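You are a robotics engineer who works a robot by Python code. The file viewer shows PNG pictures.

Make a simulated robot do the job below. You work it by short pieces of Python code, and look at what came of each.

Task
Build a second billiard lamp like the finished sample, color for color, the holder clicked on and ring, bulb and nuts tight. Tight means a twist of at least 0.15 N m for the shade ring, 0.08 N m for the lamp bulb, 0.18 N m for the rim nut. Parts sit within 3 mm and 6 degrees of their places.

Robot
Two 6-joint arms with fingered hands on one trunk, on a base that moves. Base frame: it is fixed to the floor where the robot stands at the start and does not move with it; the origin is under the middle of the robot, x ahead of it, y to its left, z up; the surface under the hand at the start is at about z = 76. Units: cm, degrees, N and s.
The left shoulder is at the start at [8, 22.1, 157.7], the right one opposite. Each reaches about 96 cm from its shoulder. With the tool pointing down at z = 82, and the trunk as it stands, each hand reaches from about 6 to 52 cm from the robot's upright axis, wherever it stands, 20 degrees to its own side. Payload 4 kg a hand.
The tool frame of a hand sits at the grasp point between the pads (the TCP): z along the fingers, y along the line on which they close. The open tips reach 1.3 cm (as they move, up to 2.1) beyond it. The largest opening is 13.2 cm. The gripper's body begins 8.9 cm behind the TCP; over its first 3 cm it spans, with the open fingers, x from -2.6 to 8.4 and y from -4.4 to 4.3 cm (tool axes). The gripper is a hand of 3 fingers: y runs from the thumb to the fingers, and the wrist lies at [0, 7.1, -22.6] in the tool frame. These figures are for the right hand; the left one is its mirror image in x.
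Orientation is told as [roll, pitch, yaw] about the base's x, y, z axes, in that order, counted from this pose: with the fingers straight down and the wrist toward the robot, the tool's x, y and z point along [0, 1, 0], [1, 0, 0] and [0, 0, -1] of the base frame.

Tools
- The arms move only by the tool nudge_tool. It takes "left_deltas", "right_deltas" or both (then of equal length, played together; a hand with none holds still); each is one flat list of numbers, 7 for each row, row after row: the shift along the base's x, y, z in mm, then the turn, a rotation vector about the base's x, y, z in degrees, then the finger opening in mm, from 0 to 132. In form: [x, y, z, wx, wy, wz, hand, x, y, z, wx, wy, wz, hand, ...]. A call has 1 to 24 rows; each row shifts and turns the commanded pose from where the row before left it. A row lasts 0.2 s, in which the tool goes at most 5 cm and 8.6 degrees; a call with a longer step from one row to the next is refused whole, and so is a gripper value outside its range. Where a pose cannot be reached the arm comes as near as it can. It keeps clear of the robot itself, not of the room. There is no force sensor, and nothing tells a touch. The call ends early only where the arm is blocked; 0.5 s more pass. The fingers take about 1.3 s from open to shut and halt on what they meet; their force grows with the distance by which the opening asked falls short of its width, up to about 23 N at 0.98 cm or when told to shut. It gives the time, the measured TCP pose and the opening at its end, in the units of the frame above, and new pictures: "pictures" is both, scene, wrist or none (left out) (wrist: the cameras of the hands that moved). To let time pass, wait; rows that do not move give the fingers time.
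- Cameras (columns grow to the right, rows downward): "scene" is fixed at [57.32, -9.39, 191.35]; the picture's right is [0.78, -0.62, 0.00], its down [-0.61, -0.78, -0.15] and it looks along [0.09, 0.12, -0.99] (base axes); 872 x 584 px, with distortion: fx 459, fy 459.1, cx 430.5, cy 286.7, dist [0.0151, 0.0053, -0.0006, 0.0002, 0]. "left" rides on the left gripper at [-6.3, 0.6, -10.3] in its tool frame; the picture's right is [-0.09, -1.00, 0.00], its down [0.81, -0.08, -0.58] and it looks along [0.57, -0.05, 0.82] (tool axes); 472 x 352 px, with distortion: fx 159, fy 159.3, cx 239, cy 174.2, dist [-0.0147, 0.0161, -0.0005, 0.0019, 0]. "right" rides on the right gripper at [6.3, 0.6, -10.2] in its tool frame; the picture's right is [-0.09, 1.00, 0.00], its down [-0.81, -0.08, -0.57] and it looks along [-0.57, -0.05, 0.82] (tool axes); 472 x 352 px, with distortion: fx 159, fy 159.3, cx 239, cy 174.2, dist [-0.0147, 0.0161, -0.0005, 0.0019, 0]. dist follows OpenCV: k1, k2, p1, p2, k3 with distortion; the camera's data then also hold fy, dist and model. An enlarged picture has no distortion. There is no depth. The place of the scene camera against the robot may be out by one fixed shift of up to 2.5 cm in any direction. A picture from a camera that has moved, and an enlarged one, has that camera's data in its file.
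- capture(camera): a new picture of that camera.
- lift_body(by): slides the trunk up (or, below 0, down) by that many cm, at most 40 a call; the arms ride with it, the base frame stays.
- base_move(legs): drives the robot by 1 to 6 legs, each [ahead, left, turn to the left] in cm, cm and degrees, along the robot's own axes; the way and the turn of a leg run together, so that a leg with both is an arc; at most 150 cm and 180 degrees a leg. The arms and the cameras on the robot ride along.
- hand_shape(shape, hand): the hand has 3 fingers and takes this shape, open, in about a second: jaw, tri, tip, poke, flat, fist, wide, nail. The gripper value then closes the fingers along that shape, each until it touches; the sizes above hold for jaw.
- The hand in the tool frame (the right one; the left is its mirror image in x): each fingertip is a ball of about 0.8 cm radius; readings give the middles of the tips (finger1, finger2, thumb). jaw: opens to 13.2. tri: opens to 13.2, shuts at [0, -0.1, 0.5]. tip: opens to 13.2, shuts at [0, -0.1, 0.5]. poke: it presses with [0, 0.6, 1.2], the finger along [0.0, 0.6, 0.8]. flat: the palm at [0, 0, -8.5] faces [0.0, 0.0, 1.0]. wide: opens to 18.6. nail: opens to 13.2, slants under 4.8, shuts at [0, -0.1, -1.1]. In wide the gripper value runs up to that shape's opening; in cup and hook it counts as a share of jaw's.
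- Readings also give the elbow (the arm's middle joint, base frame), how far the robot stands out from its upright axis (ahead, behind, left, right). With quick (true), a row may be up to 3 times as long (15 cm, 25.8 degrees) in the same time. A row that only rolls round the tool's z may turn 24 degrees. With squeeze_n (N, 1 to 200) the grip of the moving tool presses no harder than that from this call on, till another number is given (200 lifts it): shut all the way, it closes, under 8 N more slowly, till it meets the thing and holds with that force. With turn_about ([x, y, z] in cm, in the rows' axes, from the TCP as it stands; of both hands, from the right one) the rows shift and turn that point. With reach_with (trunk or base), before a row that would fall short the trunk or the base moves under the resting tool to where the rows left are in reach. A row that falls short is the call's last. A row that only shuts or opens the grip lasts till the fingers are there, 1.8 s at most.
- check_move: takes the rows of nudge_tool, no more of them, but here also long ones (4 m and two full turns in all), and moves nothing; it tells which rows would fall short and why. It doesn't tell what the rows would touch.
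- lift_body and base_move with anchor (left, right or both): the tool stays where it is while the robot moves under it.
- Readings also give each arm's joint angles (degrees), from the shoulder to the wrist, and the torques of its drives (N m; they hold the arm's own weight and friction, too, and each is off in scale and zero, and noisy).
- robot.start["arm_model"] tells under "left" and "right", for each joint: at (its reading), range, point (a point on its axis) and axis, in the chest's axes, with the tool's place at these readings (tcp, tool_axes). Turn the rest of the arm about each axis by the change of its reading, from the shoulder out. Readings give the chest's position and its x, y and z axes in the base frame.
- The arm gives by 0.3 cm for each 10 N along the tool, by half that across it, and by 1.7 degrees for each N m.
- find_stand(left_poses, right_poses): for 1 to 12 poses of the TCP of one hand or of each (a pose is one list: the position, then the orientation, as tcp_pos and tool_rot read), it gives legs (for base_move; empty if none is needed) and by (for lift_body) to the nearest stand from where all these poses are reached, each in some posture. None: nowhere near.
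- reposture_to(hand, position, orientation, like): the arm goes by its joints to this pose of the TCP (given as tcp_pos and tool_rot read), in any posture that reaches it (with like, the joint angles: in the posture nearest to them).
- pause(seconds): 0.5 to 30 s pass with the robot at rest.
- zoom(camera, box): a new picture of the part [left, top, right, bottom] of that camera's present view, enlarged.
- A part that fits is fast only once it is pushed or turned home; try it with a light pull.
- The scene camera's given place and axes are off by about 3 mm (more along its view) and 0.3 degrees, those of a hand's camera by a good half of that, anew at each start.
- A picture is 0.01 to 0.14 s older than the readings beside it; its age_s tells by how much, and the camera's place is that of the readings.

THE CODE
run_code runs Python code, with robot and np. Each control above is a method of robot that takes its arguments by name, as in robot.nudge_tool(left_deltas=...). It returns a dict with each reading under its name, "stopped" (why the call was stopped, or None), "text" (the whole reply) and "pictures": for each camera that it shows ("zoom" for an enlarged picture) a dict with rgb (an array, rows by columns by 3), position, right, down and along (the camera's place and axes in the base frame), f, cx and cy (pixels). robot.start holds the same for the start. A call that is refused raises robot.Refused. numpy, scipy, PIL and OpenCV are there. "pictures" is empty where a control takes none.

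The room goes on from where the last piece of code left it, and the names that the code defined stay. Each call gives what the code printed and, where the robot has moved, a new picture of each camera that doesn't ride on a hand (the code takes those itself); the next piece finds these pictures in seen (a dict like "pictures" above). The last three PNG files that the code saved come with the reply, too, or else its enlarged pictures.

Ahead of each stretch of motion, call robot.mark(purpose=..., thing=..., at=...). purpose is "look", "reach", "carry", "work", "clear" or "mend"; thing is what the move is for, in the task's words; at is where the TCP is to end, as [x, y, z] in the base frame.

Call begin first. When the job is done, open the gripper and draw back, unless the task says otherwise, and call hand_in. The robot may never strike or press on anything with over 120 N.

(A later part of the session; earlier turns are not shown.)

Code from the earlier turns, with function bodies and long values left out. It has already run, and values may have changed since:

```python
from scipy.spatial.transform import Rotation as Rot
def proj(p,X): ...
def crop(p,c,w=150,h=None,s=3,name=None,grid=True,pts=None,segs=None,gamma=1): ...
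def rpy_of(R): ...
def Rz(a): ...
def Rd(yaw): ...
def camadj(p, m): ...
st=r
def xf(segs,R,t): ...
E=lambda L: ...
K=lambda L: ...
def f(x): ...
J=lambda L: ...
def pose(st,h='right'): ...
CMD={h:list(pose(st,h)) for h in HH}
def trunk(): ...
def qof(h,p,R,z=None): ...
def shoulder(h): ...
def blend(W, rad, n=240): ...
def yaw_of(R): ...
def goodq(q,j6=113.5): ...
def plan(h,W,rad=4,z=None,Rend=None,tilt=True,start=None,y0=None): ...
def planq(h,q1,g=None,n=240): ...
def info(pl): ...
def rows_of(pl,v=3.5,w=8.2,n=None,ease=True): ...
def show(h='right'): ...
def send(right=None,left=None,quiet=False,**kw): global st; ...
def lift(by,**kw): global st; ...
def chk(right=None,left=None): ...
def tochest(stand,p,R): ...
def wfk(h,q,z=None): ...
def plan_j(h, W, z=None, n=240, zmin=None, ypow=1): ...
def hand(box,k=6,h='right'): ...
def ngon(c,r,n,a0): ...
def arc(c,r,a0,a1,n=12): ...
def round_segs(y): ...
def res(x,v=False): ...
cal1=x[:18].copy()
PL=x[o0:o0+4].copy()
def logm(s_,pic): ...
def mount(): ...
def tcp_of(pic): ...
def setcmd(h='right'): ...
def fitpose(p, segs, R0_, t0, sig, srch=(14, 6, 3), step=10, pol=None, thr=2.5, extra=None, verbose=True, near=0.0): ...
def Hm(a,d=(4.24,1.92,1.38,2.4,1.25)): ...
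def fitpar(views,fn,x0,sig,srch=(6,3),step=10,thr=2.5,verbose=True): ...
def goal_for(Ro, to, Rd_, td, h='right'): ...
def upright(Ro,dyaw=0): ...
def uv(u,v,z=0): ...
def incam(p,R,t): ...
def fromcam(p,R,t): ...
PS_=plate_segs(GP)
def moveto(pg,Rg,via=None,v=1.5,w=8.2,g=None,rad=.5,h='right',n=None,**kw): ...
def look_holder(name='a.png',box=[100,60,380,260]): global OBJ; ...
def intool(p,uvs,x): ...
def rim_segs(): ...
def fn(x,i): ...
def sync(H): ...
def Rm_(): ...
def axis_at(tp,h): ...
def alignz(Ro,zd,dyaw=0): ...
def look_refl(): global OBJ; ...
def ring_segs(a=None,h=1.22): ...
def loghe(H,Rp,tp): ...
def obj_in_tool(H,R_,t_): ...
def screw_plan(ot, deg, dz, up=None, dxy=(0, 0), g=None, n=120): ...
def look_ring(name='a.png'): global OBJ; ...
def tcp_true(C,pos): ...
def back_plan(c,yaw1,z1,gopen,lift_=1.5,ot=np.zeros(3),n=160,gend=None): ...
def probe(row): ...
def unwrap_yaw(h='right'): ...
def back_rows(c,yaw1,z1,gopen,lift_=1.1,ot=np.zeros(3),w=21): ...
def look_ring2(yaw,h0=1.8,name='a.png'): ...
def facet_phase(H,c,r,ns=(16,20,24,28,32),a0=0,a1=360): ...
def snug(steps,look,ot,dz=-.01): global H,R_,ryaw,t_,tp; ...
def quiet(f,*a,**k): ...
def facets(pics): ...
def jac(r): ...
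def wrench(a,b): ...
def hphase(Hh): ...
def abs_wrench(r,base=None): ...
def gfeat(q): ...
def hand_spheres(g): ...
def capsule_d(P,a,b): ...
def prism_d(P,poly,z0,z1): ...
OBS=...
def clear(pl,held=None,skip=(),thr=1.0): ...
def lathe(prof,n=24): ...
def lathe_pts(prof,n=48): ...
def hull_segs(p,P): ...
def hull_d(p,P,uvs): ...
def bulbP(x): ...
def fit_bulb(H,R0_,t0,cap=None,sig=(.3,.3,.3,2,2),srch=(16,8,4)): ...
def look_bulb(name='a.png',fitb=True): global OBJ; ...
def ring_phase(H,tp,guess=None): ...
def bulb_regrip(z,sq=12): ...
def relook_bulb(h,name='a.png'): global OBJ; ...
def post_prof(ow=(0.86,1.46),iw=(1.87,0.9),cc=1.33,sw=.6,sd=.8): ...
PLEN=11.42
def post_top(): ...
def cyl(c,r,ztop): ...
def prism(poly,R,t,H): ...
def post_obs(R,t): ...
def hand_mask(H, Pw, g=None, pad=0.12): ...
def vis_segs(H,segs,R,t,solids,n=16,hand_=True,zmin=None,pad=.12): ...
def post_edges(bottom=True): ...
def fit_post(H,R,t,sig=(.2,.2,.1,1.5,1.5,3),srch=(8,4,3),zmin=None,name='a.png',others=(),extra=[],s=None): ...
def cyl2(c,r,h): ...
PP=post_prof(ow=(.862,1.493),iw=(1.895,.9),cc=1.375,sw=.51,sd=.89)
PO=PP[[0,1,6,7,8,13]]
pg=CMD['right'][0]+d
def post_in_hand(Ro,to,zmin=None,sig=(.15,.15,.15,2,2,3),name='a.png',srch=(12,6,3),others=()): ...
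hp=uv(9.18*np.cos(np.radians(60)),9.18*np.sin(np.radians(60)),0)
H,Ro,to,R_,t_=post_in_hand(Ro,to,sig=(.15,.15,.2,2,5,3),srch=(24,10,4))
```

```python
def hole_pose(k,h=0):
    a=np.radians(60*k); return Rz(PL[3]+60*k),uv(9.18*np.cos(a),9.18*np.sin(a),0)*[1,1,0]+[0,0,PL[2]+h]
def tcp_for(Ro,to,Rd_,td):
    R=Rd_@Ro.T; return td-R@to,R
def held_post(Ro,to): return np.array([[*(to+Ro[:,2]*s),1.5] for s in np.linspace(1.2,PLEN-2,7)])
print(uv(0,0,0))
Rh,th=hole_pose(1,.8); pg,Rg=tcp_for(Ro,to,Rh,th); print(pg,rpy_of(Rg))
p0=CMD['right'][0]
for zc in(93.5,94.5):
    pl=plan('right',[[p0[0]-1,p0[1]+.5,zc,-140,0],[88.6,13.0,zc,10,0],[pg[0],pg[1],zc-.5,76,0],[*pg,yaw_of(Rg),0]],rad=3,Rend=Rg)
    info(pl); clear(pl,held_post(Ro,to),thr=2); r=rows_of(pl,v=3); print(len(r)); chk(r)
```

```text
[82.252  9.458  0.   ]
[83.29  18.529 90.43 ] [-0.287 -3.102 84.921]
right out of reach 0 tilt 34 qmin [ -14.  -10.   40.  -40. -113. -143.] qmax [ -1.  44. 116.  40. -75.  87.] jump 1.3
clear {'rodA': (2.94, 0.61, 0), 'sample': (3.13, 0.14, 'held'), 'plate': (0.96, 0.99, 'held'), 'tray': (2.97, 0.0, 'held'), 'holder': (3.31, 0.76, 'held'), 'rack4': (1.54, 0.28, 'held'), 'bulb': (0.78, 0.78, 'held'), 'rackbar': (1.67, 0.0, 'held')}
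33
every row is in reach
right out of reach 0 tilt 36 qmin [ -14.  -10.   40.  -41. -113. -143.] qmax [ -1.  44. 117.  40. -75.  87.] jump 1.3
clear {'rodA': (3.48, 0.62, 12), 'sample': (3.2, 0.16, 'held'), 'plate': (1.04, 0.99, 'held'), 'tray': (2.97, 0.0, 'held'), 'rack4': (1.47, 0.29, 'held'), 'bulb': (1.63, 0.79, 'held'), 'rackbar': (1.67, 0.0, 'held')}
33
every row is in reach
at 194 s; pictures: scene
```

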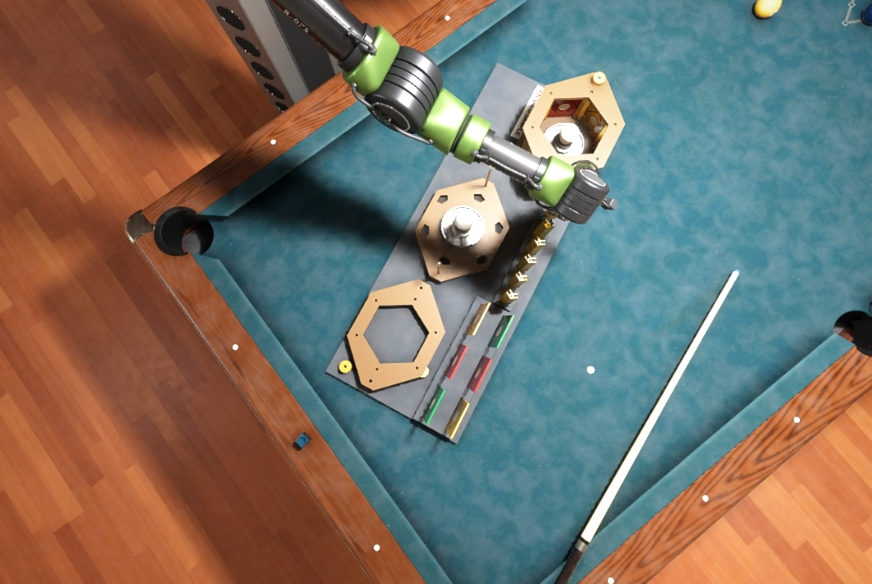

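```python
def fmap(pts,ys,z=None,E=np.eye(3)):
    for p in pts:
        s=''
        for y in ys:
            q=qof('right',np.array(p,float),Rd(y)@E,z)
            s+='x' if q is None or q[3]<18 else ('7' if abs(q[6])>171 else ('.' if q[5]>=-114 else ('o' if q[5]>=-116 else '6')))
        print(np.round(p,1),s)
E=Rd(yaw_of(Rg)).T@Rg
ys=np.arange(-240,101,10); print(ys)
for z in(146.2,150,153):
  print(z)
  for zc in(92.8,):
    fmap([np.array([100.6,-1.7,zc])*(1-t)+t*np.array([83.3,18.5,zc]) for t in np.linspace(0,1,9)],ys,z,E)
```

```text
[-240 -230 -220 -210 -200 -190 -180 -170 -160 -150 -140 -130 -120 -110 -100  -90  -80  -70  -60  -50  -40  -30  -20  -10    0   10   20   30   40
   50   60   70   80   90  100]
146.2
[100.6  -1.7  92.8] 7...........xxxxxxxxxxxxx..........
[98.4  0.8 92.8] 7...............oooooo.............
[96.3  3.4 92.8] 7............66666666666...........
[94.1  5.9 92.8] 7...........6666666666666..........
[91.9  8.4 92.8] 7..........o6666666666666o.........
[89.8 10.9 92.8] 7..........666666666666666.........
[87.6 13.4 92.8] 7.........o666666666666666.........
[85.5 16.  92.8] 7.........6666666666666666.........
[83.3 18.5 92.8] 7.........6666666666666666.........
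150
[100.6  -1.7  92.8] 7.........xxxxxxxxxxxxxxxxx........
[98.4  0.8 92.8] 7.............xxxxxxxxx............
[96.3  3.4 92.8] 7..............oo666oo.............
[94.1  5.9 92.8] 7............o666666666o...........
[91.9  8.4 92.8] 7...........o66666666666o..........
[89.8 10.9 92.8] 7...........6666666666666..........
[87.6 13.4 92.8] 7..........o6666666666666..........
[85.5 16.  92.8] 7..........66666666666666..........
[83.3 18.5 92.8] 7..........66666666666666o.........
153
[100.6  -1.7  92.8] 7........xxxxxxxxxxxxxxxxxxxx......
[98.4  0.8 92.8] 7...........xxxxxxxxxxxxx..........
[96.3  3.4 92.8] 7..................................
[94.1  5.9 92.8] 7..............o66666o.............
[91.9  8.4 92.8] 7.............666666666............
[89.8 10.9 92.8] 7............66666666666...........
[87.6 13.4 92.8] 7...........o66666666666...........
[85.5 16.  92.8] 7...........666666666666o..........
[83.3 18.5 92.8] 7...........666666666666o..........
at 194 s; pictures: none, as the robot has not moved
```

```python
def line(t,z): return [100.7+(83.3-100.7)*t,-1.7+(18.5+1.7)*t,z]
best=None
for t1,t2 in((.07,.11),(.09,.12),(.1,.15)):
    pl=plan('right',[line(t1,91.8)+[-115,0],line(t2,92.6)+[-25,0],line(.3,93.3)+[8,0],[88.9,13.3,93.5,40,0],[pg[0]+.3,pg[1]-.1,92.8,78,0],[*pg,yaw_of(Rg),0]],rad=3,Rend=Rg)
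    info(pl); clear(pl,held_post(Ro,to),thr=1); r=rows_of(pl,v=3); print(len(r))
    if best is None or pl['tilt'].max()<best[0]: best=(pl['tilt'].max(),pl,r)
pl,r=best[1:]; chk(r)
```

```text
right out of reach 0 tilt 12 qmin [ -14.  -10.   22.  -40. -114. -143.] qmax [ -1.  54. 116.  40. -75.  87.] jump 1.1
clear {'plate': (1.01, 0.99, 'held'), 'rack4': (1.68, 0.5, 'held'), 'bulb': (1.19, 0.85, 'held'), 'rackbar': (1.67, 0.0, 'held')}
32
right out of reach 0 tilt 21 qmin [ -14.  -10.   32.  -40. -115. -143.] qmax [ -1.  49. 116.  40. -75.  87.] jump 1.3
clear {'plate': (1.01, 0.99, 'held'), 'rack4': (1.59, 0.5, 'held'), 'bulb': (1.19, 0.85, 'held'), 'rackbar': (1.67, 0.0, 'held')}
32
right out of reach 0 tilt 24 qmin [ -14.  -10.   33.  -40. -114. -143.] qmax [ -1.  48. 116.  40. -75.  87.] jump 1.3
clear {'plate': (1.0, 0.99, 'held'), 'rack4': (1.39, 0.51, 'held'), 'bulb': (1.19, 0.85, 'held'), 'rackbar': (1.67, 0.0, 'held')}
32
every row is in reach
at 194 s; pictures: scene
```

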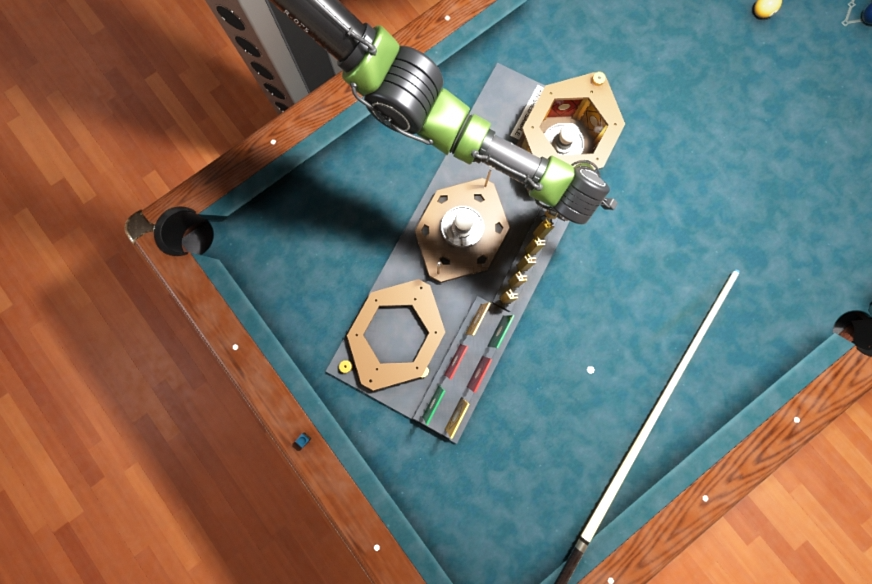

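```python
pl=plan('right',[line(.06,91.6)+[-115,0],line(.09,92.2)+[-22,0],line(.28,93.)+[14,0],[89.1,13.5,93.6,44,0],[pg[0]+.3,pg[1]+.2,92.8,78,0],[*pg,yaw_of(Rg),0]],rad=3,Rend=Rg)
info(pl); clear(pl,held_post(Ro,to),thr=1); r=rows_of(pl,v=3)
assert pl['tilt'].max()<13
send(r)
def plate_fit(box=[40,10,440,260],others=(),name=None):
    H=hand(box,k=4); sg=vis_segs(H,PS_,Rz(PL[3]),PL[:3],[OBS['bulb'],OBS['rodA'],OBS['rodB']]+list(others),n=10,pad=.25)
    Rp,tp=fitpose(H,sg,Rz(PL[3]),PL[:3],[.15,.15,.15,.15,.15,.5],step=14); loghe(H,Rp,tp)
    if name: crop(H,np.array(H['rgb'].shape[1::-1])/2,H['rgb'].shape[1]/2,H['rgb'].shape[0]/2,s=.8,name=name,segs=xf(sg,Rp,tp),grid=False,gamma=.8)
    return Rp,tp
def placed_obs(): return [f for k,f in OBS.items() if k.startswith('post') or k.startswith('pane_')]
def post_look(k,Ro,to,zmin=None,srch=(20,8,3),sig=(.15,.15,.2,2,4,3)):
    H,Ro,to,R_,t_=post_in_hand(Ro,to,zmin=zmin,sig=sig,srch=srch,name=None)
    Rp,tp=plate_fit(others=[prism(PO*1.1,R_,t_,PLEN)]+placed_obs(),name='b.png')
    a=np.radians(60*k); Rh=Rp@Rz(60*k); th=tp+Rp@[9.18*np.cos(a),9.18*np.sin(a),0]
    hs=[s for s in PS_ if np.linalg.norm(s[0][:2]-9.2*np.array([np.cos(a),np.sin(a)]))<2.2]
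    print('foot in hole frame',Rh.T@(t_-th),'rot',Rot.from_matrix(Rh.T@R_).as_rotvec(degrees=True))
    sg=vis_segs(H,post_edges(),R_,t_,[prism(PP,R_,t_,PLEN)])
    crop(H,proj(H,th),110,130,s=4,name='a.png',segs=xf(sg,R_,t_)+xf(hs,Rp,tp),grid=False,gamma=.75)
    return H,Ro,to,R_,t_,Rh,th
H,Ro,to,R_,t_,Rh,th=post_look(1,Ro,to)
```

```text
right out of reach 0 tilt 7 qmin [ -14.  -10.   23.  -40. -112. -143.] qmax [ -1.  53. 116.  40. -75.  87.] jump 1.2
clear {'plate': (1.01, 0.99, 'held'), 'rack4': (1.79, 0.49, 'held'), 'bulb': (1.45, 0.86, 'held'), 'rackbar': (1.67, 0.0, 'held')}
t 202.4 right [83.01 18.47 90.44] [-0.4, -3.1, 84.6] w 0.59 | dev [-0.28  -0.059  0.01 ] [-0.013 -0.112 -0.327] | trunk 146.17 q [  -6.4  -10.1  114.5  -21.5  -74.  -143. ] tq [-1.52  6.57  7.94 -0.02  0.39  0.15]
 fit [ 0.005 -0.     0.005 -0.002  0.008  0.275] sd [0.004 0.016 0.025 0.073 0.032 0.181] n 229 med 0.70 inl 0.80
top in tool [-0.192 -0.026 -0.348] foot [ 0.14  -0.305 11.061] tilt [-1.666  1.397] yaw -1.6
 fit [-0.025 -0.047  0.035 -0.064  0.072  0.054] sd [0.01  0.01  0.022 0.115 0.07  0.068] n 130 med 0.25 inl 0.82
foot in hole frame [0.241 0.341 0.434] rot [ 1.248 -1.751 -0.563]
at 202 s; pictures: scene, b.png, a.png
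```

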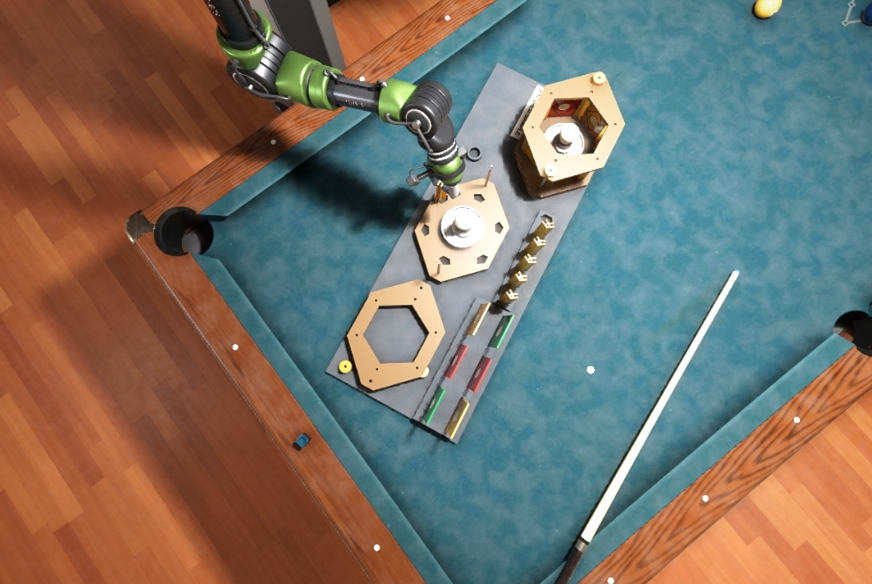

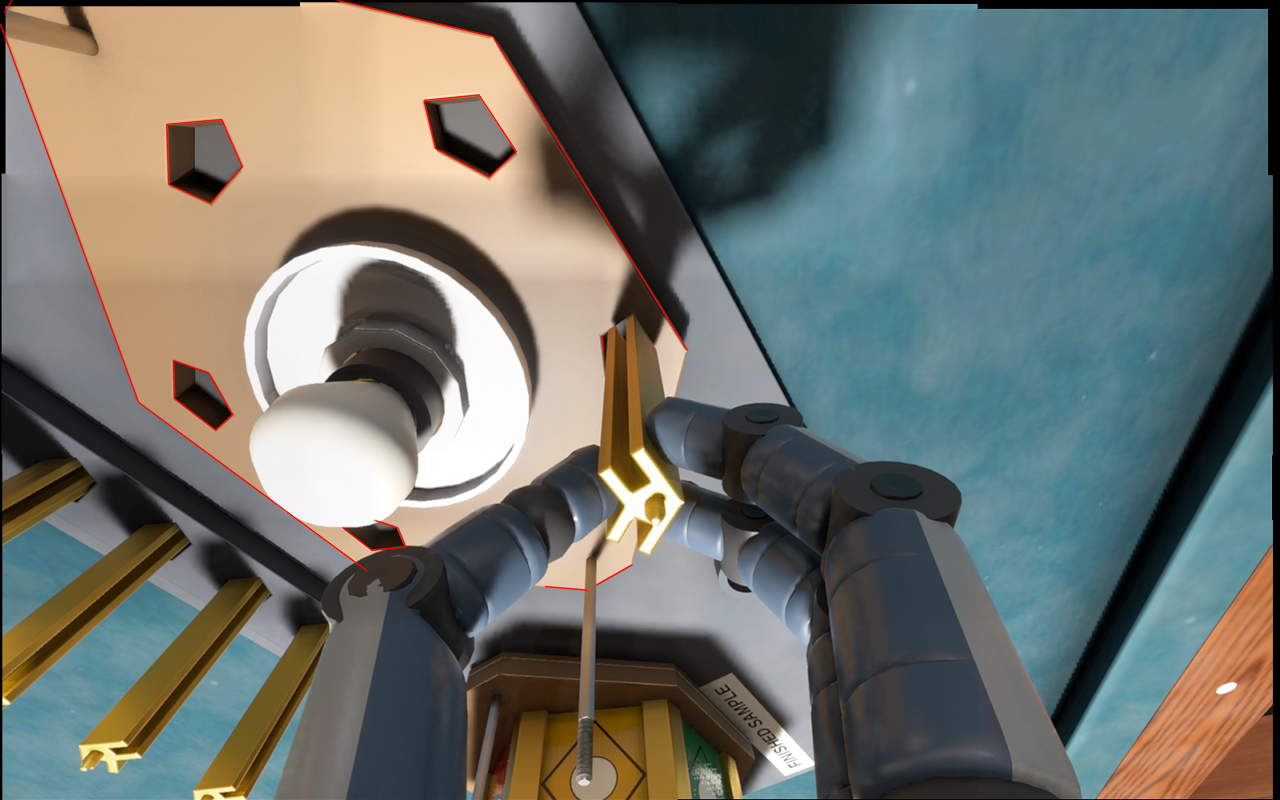

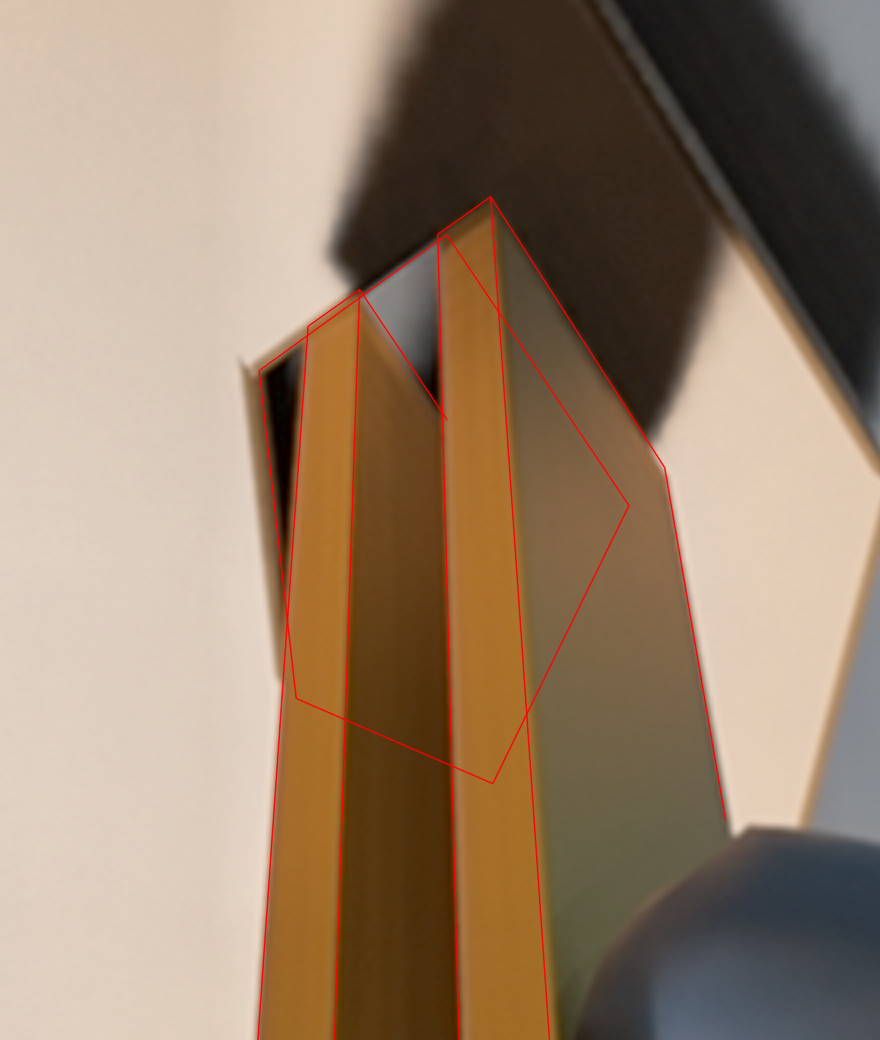

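```python
sg=vis_segs(H,post_edges(),R_,t_,[prism(PP,R_,t_,PLEN)])
crop(H,proj(H,t_+R_[:,2]*PLEN),130,150,s=3.6,name='a.png',grid=True,gamma=.9,segs=xf(sg,R_,t_))
Rq=np.array([[0,1,0],[1,0,0],[0,0,-1.]])
p_,Rt=tcp_of(camadj(H,-cal1[12:18]))
Ro0=Rot.from_rotvec([1.5,0,0],degrees=True).as_matrix()@Rq; to0=np.array([0,0.02,-.68])-Ro0[:,2]*PLEN
R2,t2=fit_post(H,Rt@Ro0,p_+Rt@to0,sig=(.1,.1,.15,2,2,3),srch=(10,5,3),name='b.png')
Ro2,to2=obj_in_tool(H,R2,t2); print(to2+Ro2[:,2]*PLEN,to2, st['right_fingertips'])
```

```text
fit [ 0.002 -0.001  0.001  0.015  0.002  0.113] sd [0.003 0.014 0.021 0.067 0.032 0.174] n 225 med 0.54 inl 0.77
[-0.192 -0.031 -0.345] [ 0.141 -0.308 11.065] [[1.31, 0.97, 0.48], [-1.21, 0.97, 0.55], [-0.04, -1.07, 0.38]]
at 202 s; pictures: a.png, b.png
```

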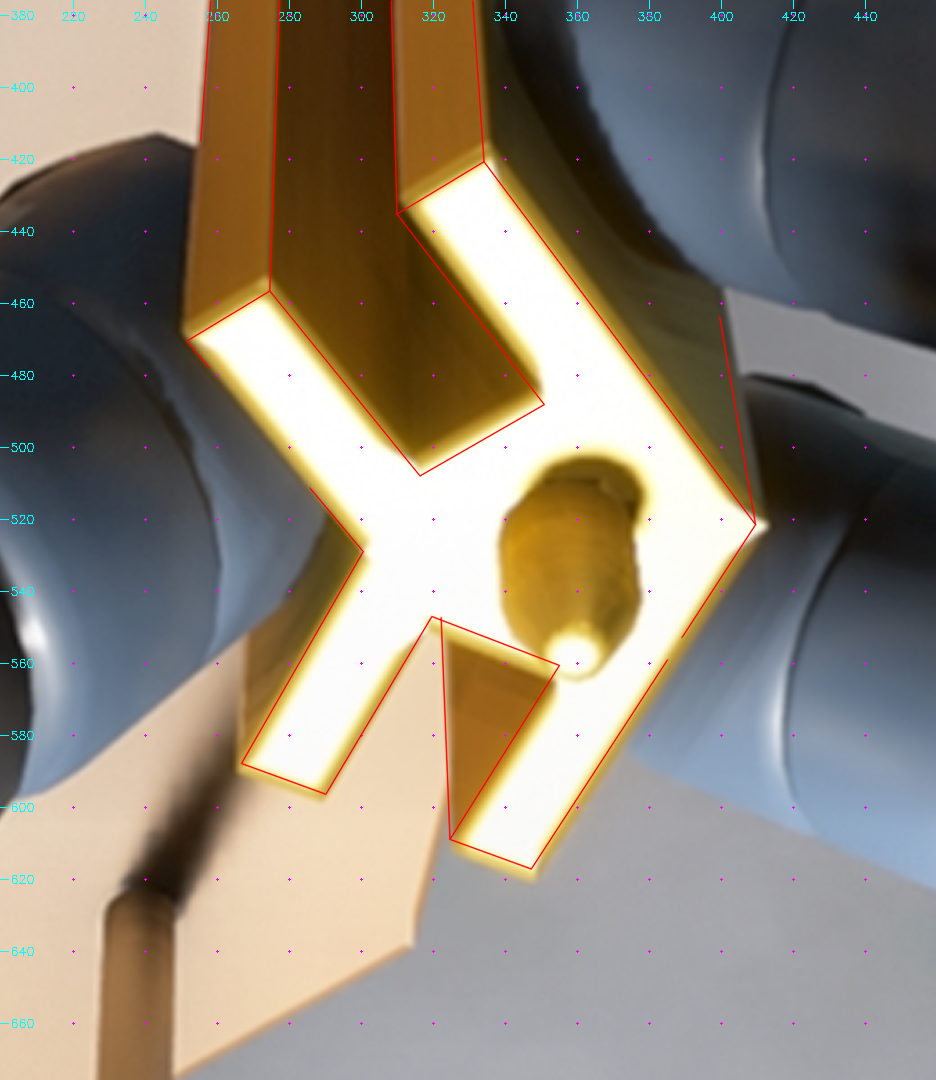

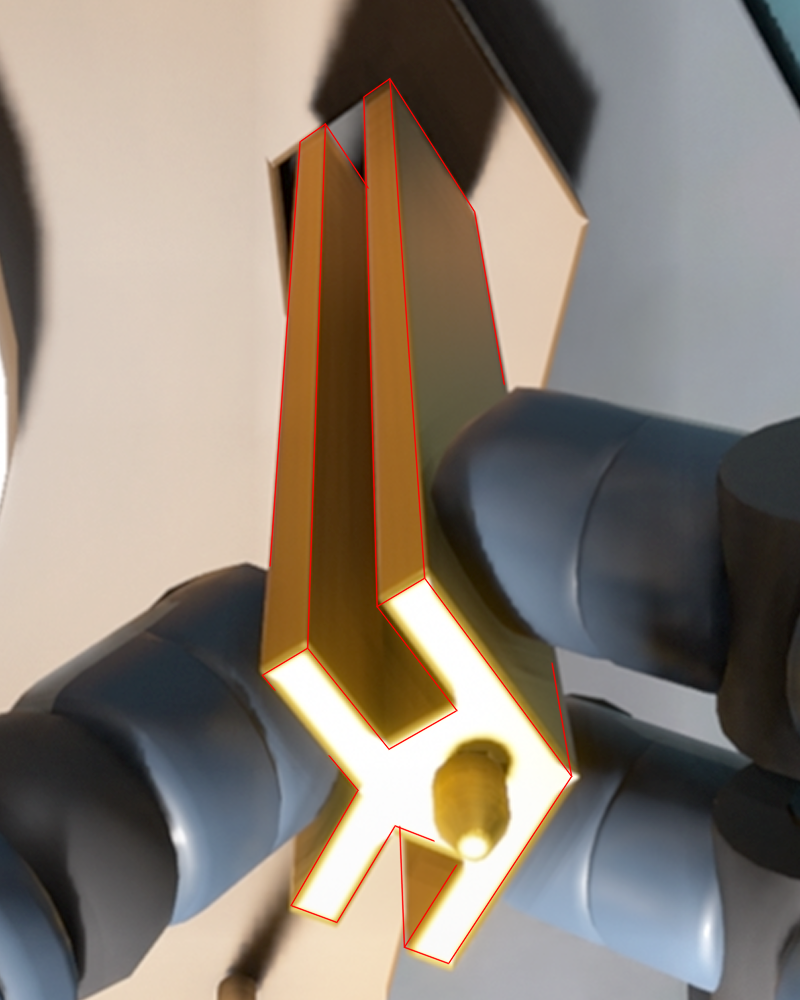

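```python
_fit_post=fit_post
def deglare(H):
    G=dict(H); im=H['rgb'].astype(float); w=np.clip((im.min(2)-120)/80,0,1)*(im[...,0]>225)*(im[...,1]>215)
    im=im*(1-w[...,None])+w[...,None]*np.array([235,215,120.]); G['rgb']=im.astype(np.uint8); G.pop('_p',None); G.pop('prep',None); return G
Rq=np.array([[0,1,0],[1,0,0],[0,0,-1.]])
def post_in_hand(Ro,to,zmin=None,sig=(.15,.15,.15,2,2,3),name='a.png',srch=(12,6,3),others=(),held=True,H=None):
    H=H or hand([185,80,305,225],k=6); p_,Rt=tcp_of(camadj(H,-cal1[12:18]))
    if held:
        top=to+Ro[:,2]*PLEN; to=to+[.01-top[0],0,0]; sig=(sig[0],.004,*sig[2:])
    R_,t_=fit_post(deglare(H),Rt@Ro,p_+Rt@to,zmin=zmin,sig=sig,name=name,srch=srch,others=others)
    Ro,to=obj_in_tool(H,R_,t_); print('top in tool',to+Ro[:,2]*PLEN,'foot',to,'tilt',np.degrees(Ro[:2,2]),'yaw %.1f'%np.degrees(Ro[0,0]))
    return H,Ro,to,R_,t_
H,Ro,to,R_,t_,Rh,th=post_look(1,Ro0,to0)
sg=vis_segs(H,post_edges(),R_,t_,[prism(PP,R_,t_,PLEN)])
crop(deglare(H),proj(H,t_+R_[:,2]*PLEN),130,150,s=3.,name='b.png',grid=False,gamma=.9,segs=xf(sg,R_,t_));
```

```text
 fit [ 0.007  0.001 -0.016 -0.012  0.042  0.1  ] sd [0.003 0.004 0.011 0.052 0.031 0.134] n 231 med 0.50 inl 0.81
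top in tool [-0.111 -0.01  -0.49 ] foot [ 0.166 -0.304 10.921] tilt [-1.393  1.476] yaw -1.7
 fit [-0.025 -0.047  0.035 -0.065  0.072  0.054] sd [0.01  0.01  0.022 0.115 0.07  0.068] n 130 med 0.25 inl 0.81
foot in hole frame [0.234 0.368 0.573] rot [ 0.978 -1.682 -0.689]
at 202 s; pictures: a.png, b.png
```

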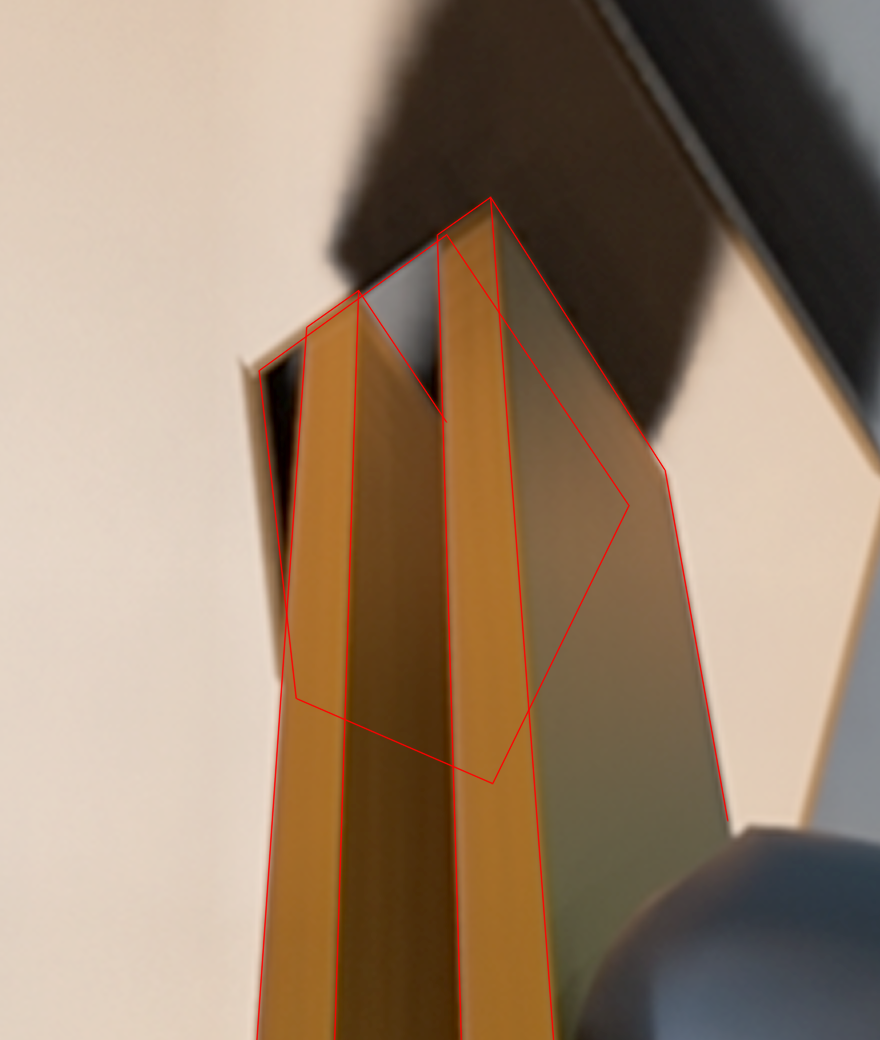

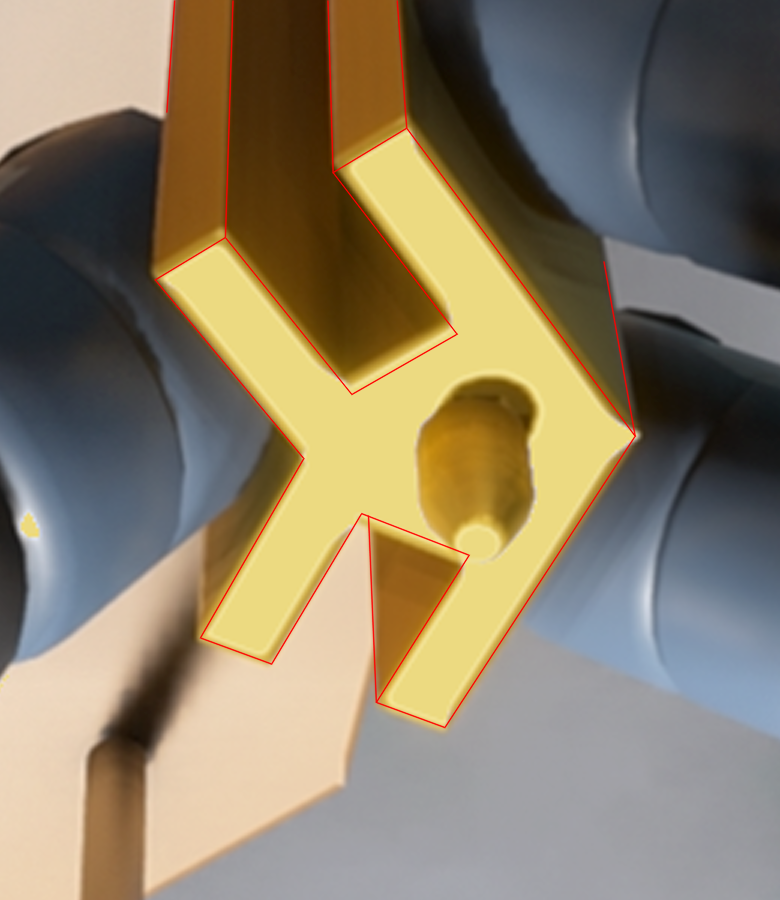

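```python
def post_in_hand(Ro,to,zmin=None,sig=(.15,.15,.15,2,2,3),name='a.png',srch=(12,6,3),others=(),held=True,H=None):
    H=H or hand([185,80,305,225],k=6); p_,Rt=tcp_of(camadj(H,-cal1[12:18]))
    if held:
        top=to+Ro[:,2]*PLEN; to=to+[-.01-top[0],0,0]; sig=(sig[0],1e-4,*sig[2:])
    G=deglare(H); G.pop('_f',None)
    R_,t_=fit_post(G,Rt@Ro,p_+Rt@to,zmin=zmin,sig=sig,name=name,srch=srch,others=others)
    Ro,to=obj_in_tool(H,R_,t_); print('top in tool',to+Ro[:,2]*PLEN,'foot',to,'tilt',np.degrees(Ro[:2,2]),'yaw %.1f'%np.degrees(Ro[0,0]))
    return H,Ro,to,R_,t_
H,Ro,to,R_,t_,Rh,th=post_look(1,Ro,to)
pg,Rg=goal_for(R_,t_,Rh,th+[0,0,.22]); print(pg-CMD['right'][0])
moveto(pg,Rg,n=2)
H,Ro,to,R_,t_,Rh,th=post_look(1,Ro,to,srch=(10,5,3))
```

```text
fit [ 0.    -0.     0.    -0.001  0.001  0.002] sd [0.002 0.    0.006 0.05  0.025 0.117] n 234 med 0.30 inl 0.88
top in tool [-0.014  0.003 -0.639] foot [ 0.197 -0.301 10.772] tilt [-1.057  1.523] yaw -1.9
 fit [-0.024 -0.047  0.035 -0.064  0.071  0.056] sd [0.01  0.01  0.022 0.115 0.07  0.068] n 130 med 0.26 inl 0.82
foot in hole frame [0.228 0.4   0.721] rot [ 0.64  -1.643 -0.863]
[ 0.289  0.054 -0.497]
t 203.3 right [83.26 18.42 89.81] [-1.0, -1.6, 85.6] w 0.59 | dev [-0.319 -0.163 -0.122] [ 0.149 -0.136 -0.212] | trunk 146.17 q [  -6.9  -11.   114.   -22.   -71.2 -142.4] tq [-1.82  5.9   8.46 -0.07  0.4   0.08]
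 fit [ 0.    -0.    -0.     0.001  0.002 -0.006] sd [0.002 0.    0.006 0.057 0.026 0.117] n 236 med 0.31 inl 0.87
top in tool [-0.01 -0.   -0.64] foot [ 0.192 -0.278 10.77 ] tilt [-1.011  1.392] yaw -1.8
 fit [ 0.096 -0.096  0.158 -0.389  0.055  0.148] sd [0.01  0.012 0.031 0.145 0.088 0.064] n 122 med 0.41 inl 0.84
foot in hole frame [-0.09  -0.022  0.204] rot [ 0.102 -0.52  -0.033]
at 203 s; pictures: scene, b.png, a.png
```

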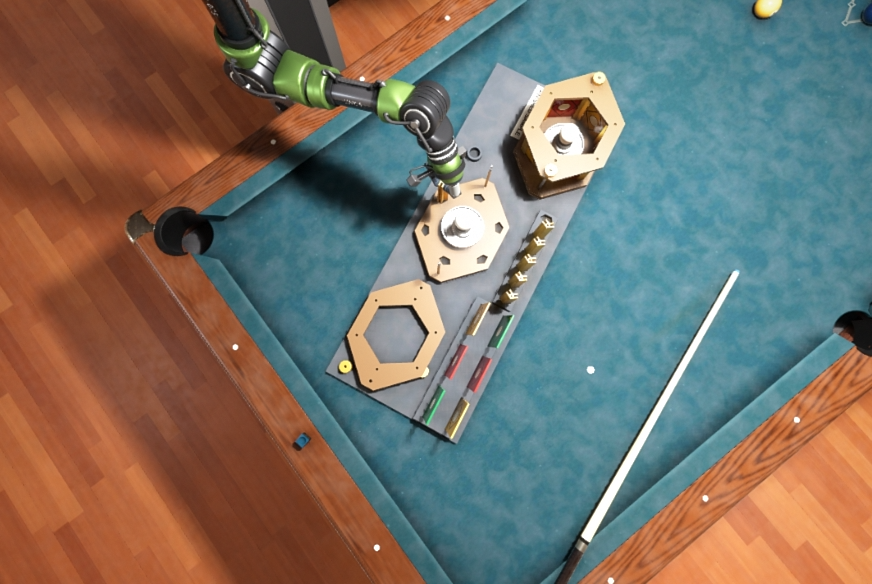

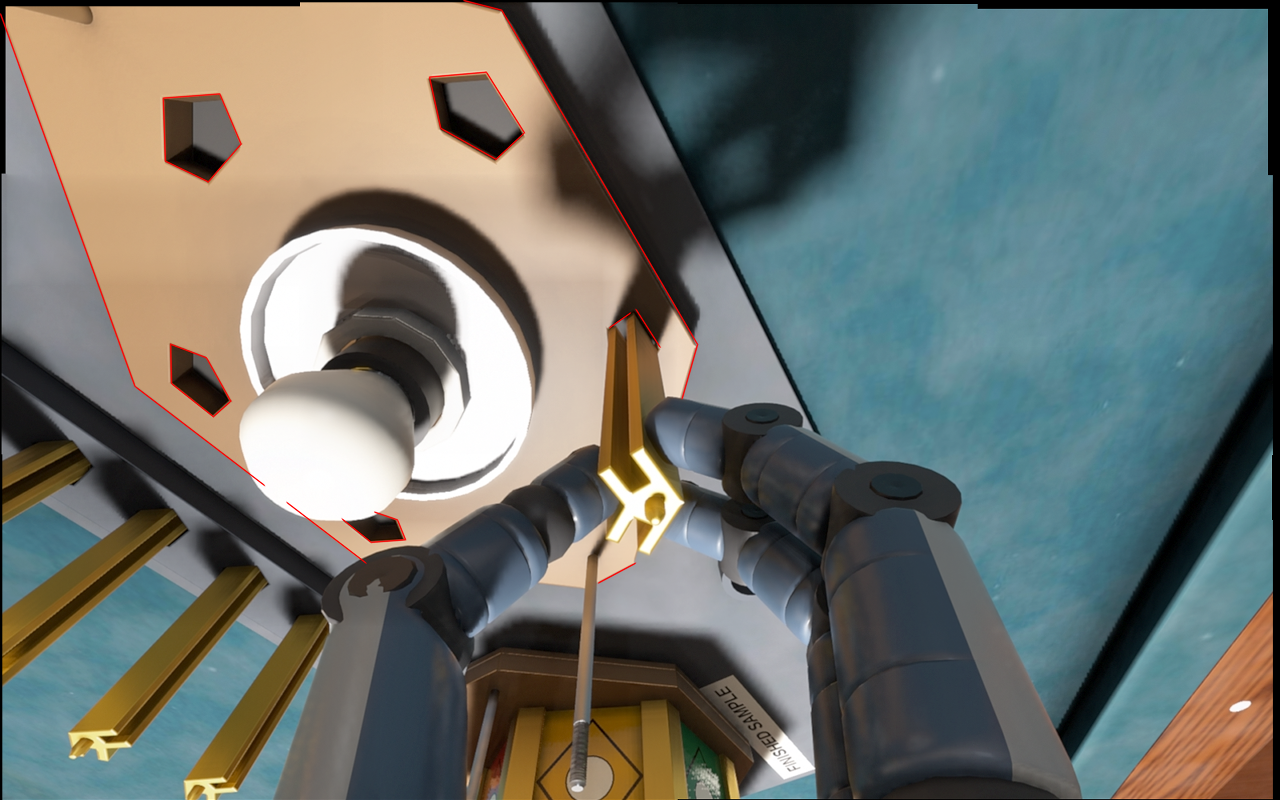

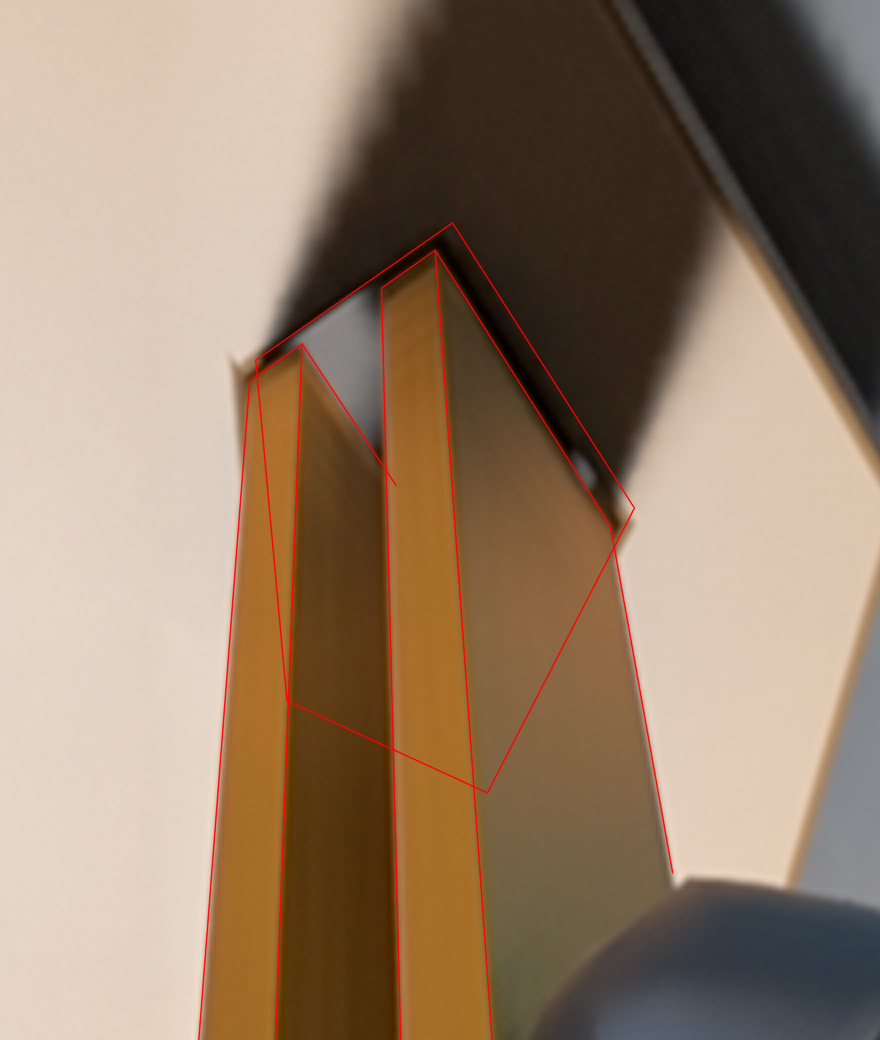

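```python
def plate_fit(box=[40,10,440,260],others=(),name=None):
    H=hand(box,k=4); sg=vis_segs(H,PS_,Rz(PL[3]),PL[:3],[OBS['bulb'],OBS['rodA'],OBS['rodB']]+list(others),n=10,pad=.25)
    Rp,tp=fitpose(H,sg,Rz(PL[3]),PL[:3],[.15,.15,.15,1e-4,1e-4,.5],step=14,srch=(14,7,4,3)); loghe(H,Rp,tp)
    if name: crop(H,np.array(H['rgb'].shape[1::-1])/2,H['rgb'].shape[1]/2,H['rgb'].shape[0]/2,s=.6,name=name,segs=xf(sg,Rp,tp),grid=False,gamma=.8)
    return Rp,tp
H,Ro,to,R_,t_,Rh,th=post_look(1,Ro,to,srch=(10,5,3))
pg,Rg=goal_for(R_,t_,Rh,th+[0,0,-.4]); d=pg-CMD['right'][0]; print(d)
assert np.linalg.norm(d[:2])<.2
moveto(pg,Rg,via=np.r_[pg[:2],CMD['right'][0][2]-.05],v=.3,rad=.05)
H,Ro,to,R_,t_,Rh,th=post_look(1,Ro,to,srch=(10,5,3),zmin=79.)
```

```text
fit [ 0. -0.  0.  0.  0. -0.] sd [0.002 0.    0.006 0.058 0.027 0.117] n 238 med 0.33 inl 0.85
top in tool [-0.01 -0.   -0.64] foot [ 0.192 -0.277 10.769] tilt [-1.013  1.389] yaw -1.8
 fit [ 0.091 -0.145  0.174 -0.     0.    -0.082] sd [0.008 0.009 0.013 0.    0.    0.053] n 124 med 0.29 inl 0.76
foot in hole frame [-0.042  0.036  0.133] rot [-0.039 -0.161  0.218]
[ 0.052  0.068 -0.539]
t 204.0 right [83.37 18.63 89.33] [-1.0, -1.6, 85.6] w 0.59 | dev [-0.26  -0.021 -0.064] [ 0.304 -0.193  0.006] | trunk 146.17 q [  -7.1  -11.2  113.4  -22.3  -70.4 -141.9] tq [-0.8   5.37  7.87  0.01  0.47  0.12]
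 fit [ 0.001 -0.    -0.003 -0.031  0.006  0.008] sd [0.002 0.    0.006 0.175 0.029 0.122] n 213 med 0.28 inl 0.87
top in tool [-0.01   0.009 -0.636] foot [ 0.163 -0.362 10.77 ] tilt [-0.867  1.86 ] yaw -1.8
 fit [ 0.022 -0.056  0.108 -0.     0.     0.028] sd [0.008 0.008 0.012 0.    0.    0.051] n 112 med 0.30 inl 0.85
foot in hole frame [ 0.028 -0.008 -0.427] rot [-0.094  0.32   0.19 ]
at 204 s; pictures: scene, b.png, a.png
```

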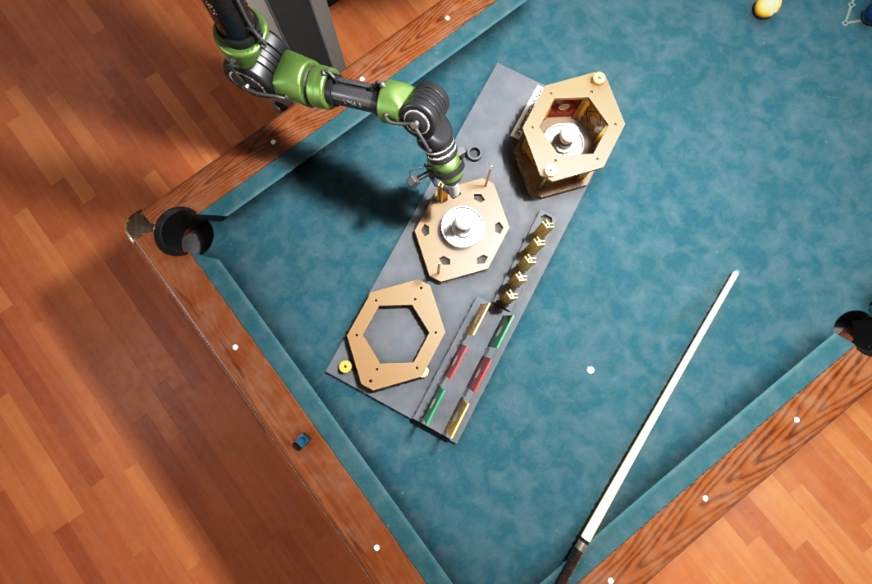

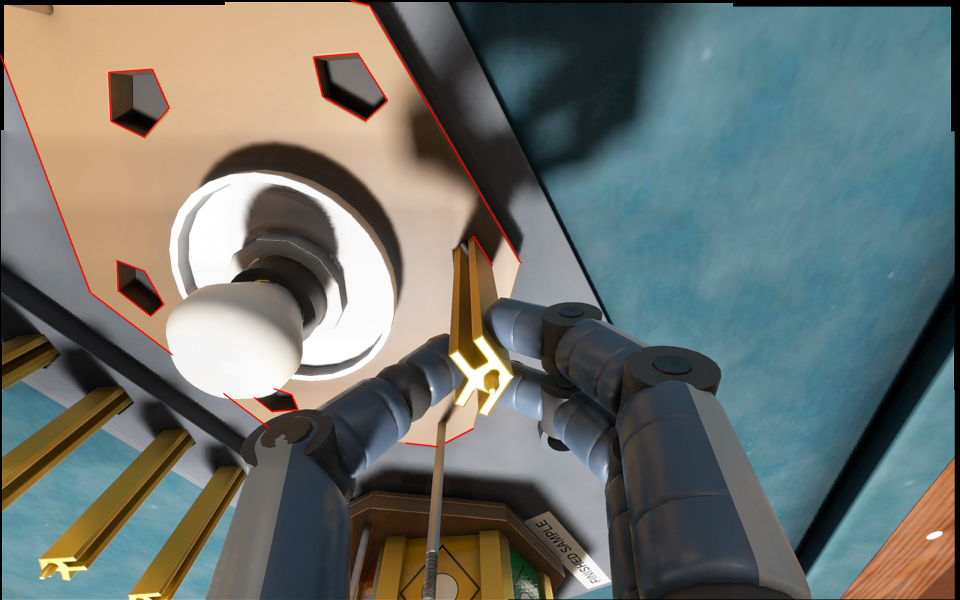

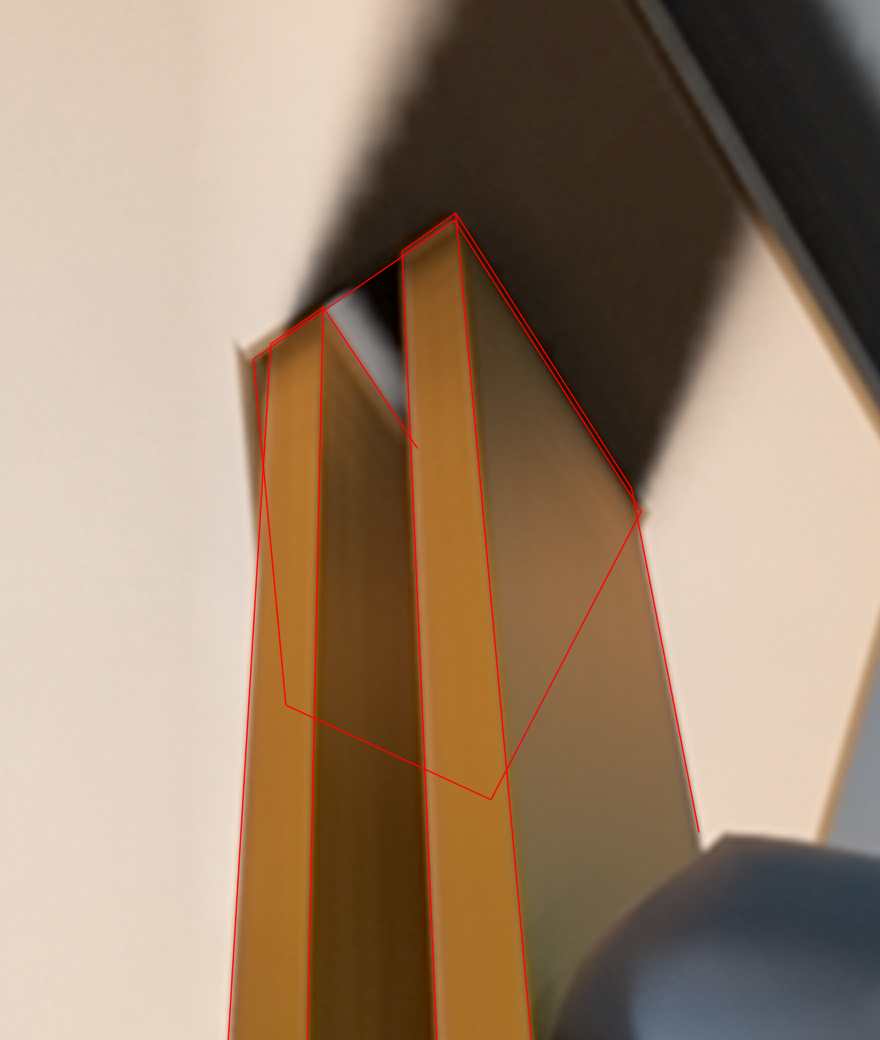

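```python
pg=CMD['right'][0]+Rh@[-.05,0,-1.0]
moveto(pg,CMD['right'][1],v=.5)
H,Ro,to,R_,t_,Rh,th=post_look(1,Ro,to,srch=(10,5,3),zmin=79.)
```

```text
t 204.9 right [83.31 18.54 88.23] [-1.0, -1.6, 85.7] w 0.59 | dev [-0.315 -0.061 -0.164] [ 0.304 -0.193  0.106] | trunk 146.17 q [  -6.9  -11.2  111.9  -22.4  -69.  -141.4] tq [-1.11  5.43  8.14 -0.03  0.51  0.12]
 fit [ 0.    -0.     0.     0.004  0.     0.003] sd [0.002 0.    0.006 0.183 0.032 0.119] n 214 med 0.29 inl 0.85
top in tool [-0.01  -0.002 -0.64 ] foot [ 0.161 -0.286 10.771] tilt [-0.855  1.422] yaw -1.7
 fit [-0.121 -0.022  0.085 -0.     0.    -0.014] sd [0.007 0.008 0.012 0.    0.    0.05 ] n 99 med 0.25 inl 0.86
foot in hole frame [ 0.009  0.021 -1.309] rot [-0.12  -0.173  0.321]
at 205 s; pictures: scene, b.png, a.png
```

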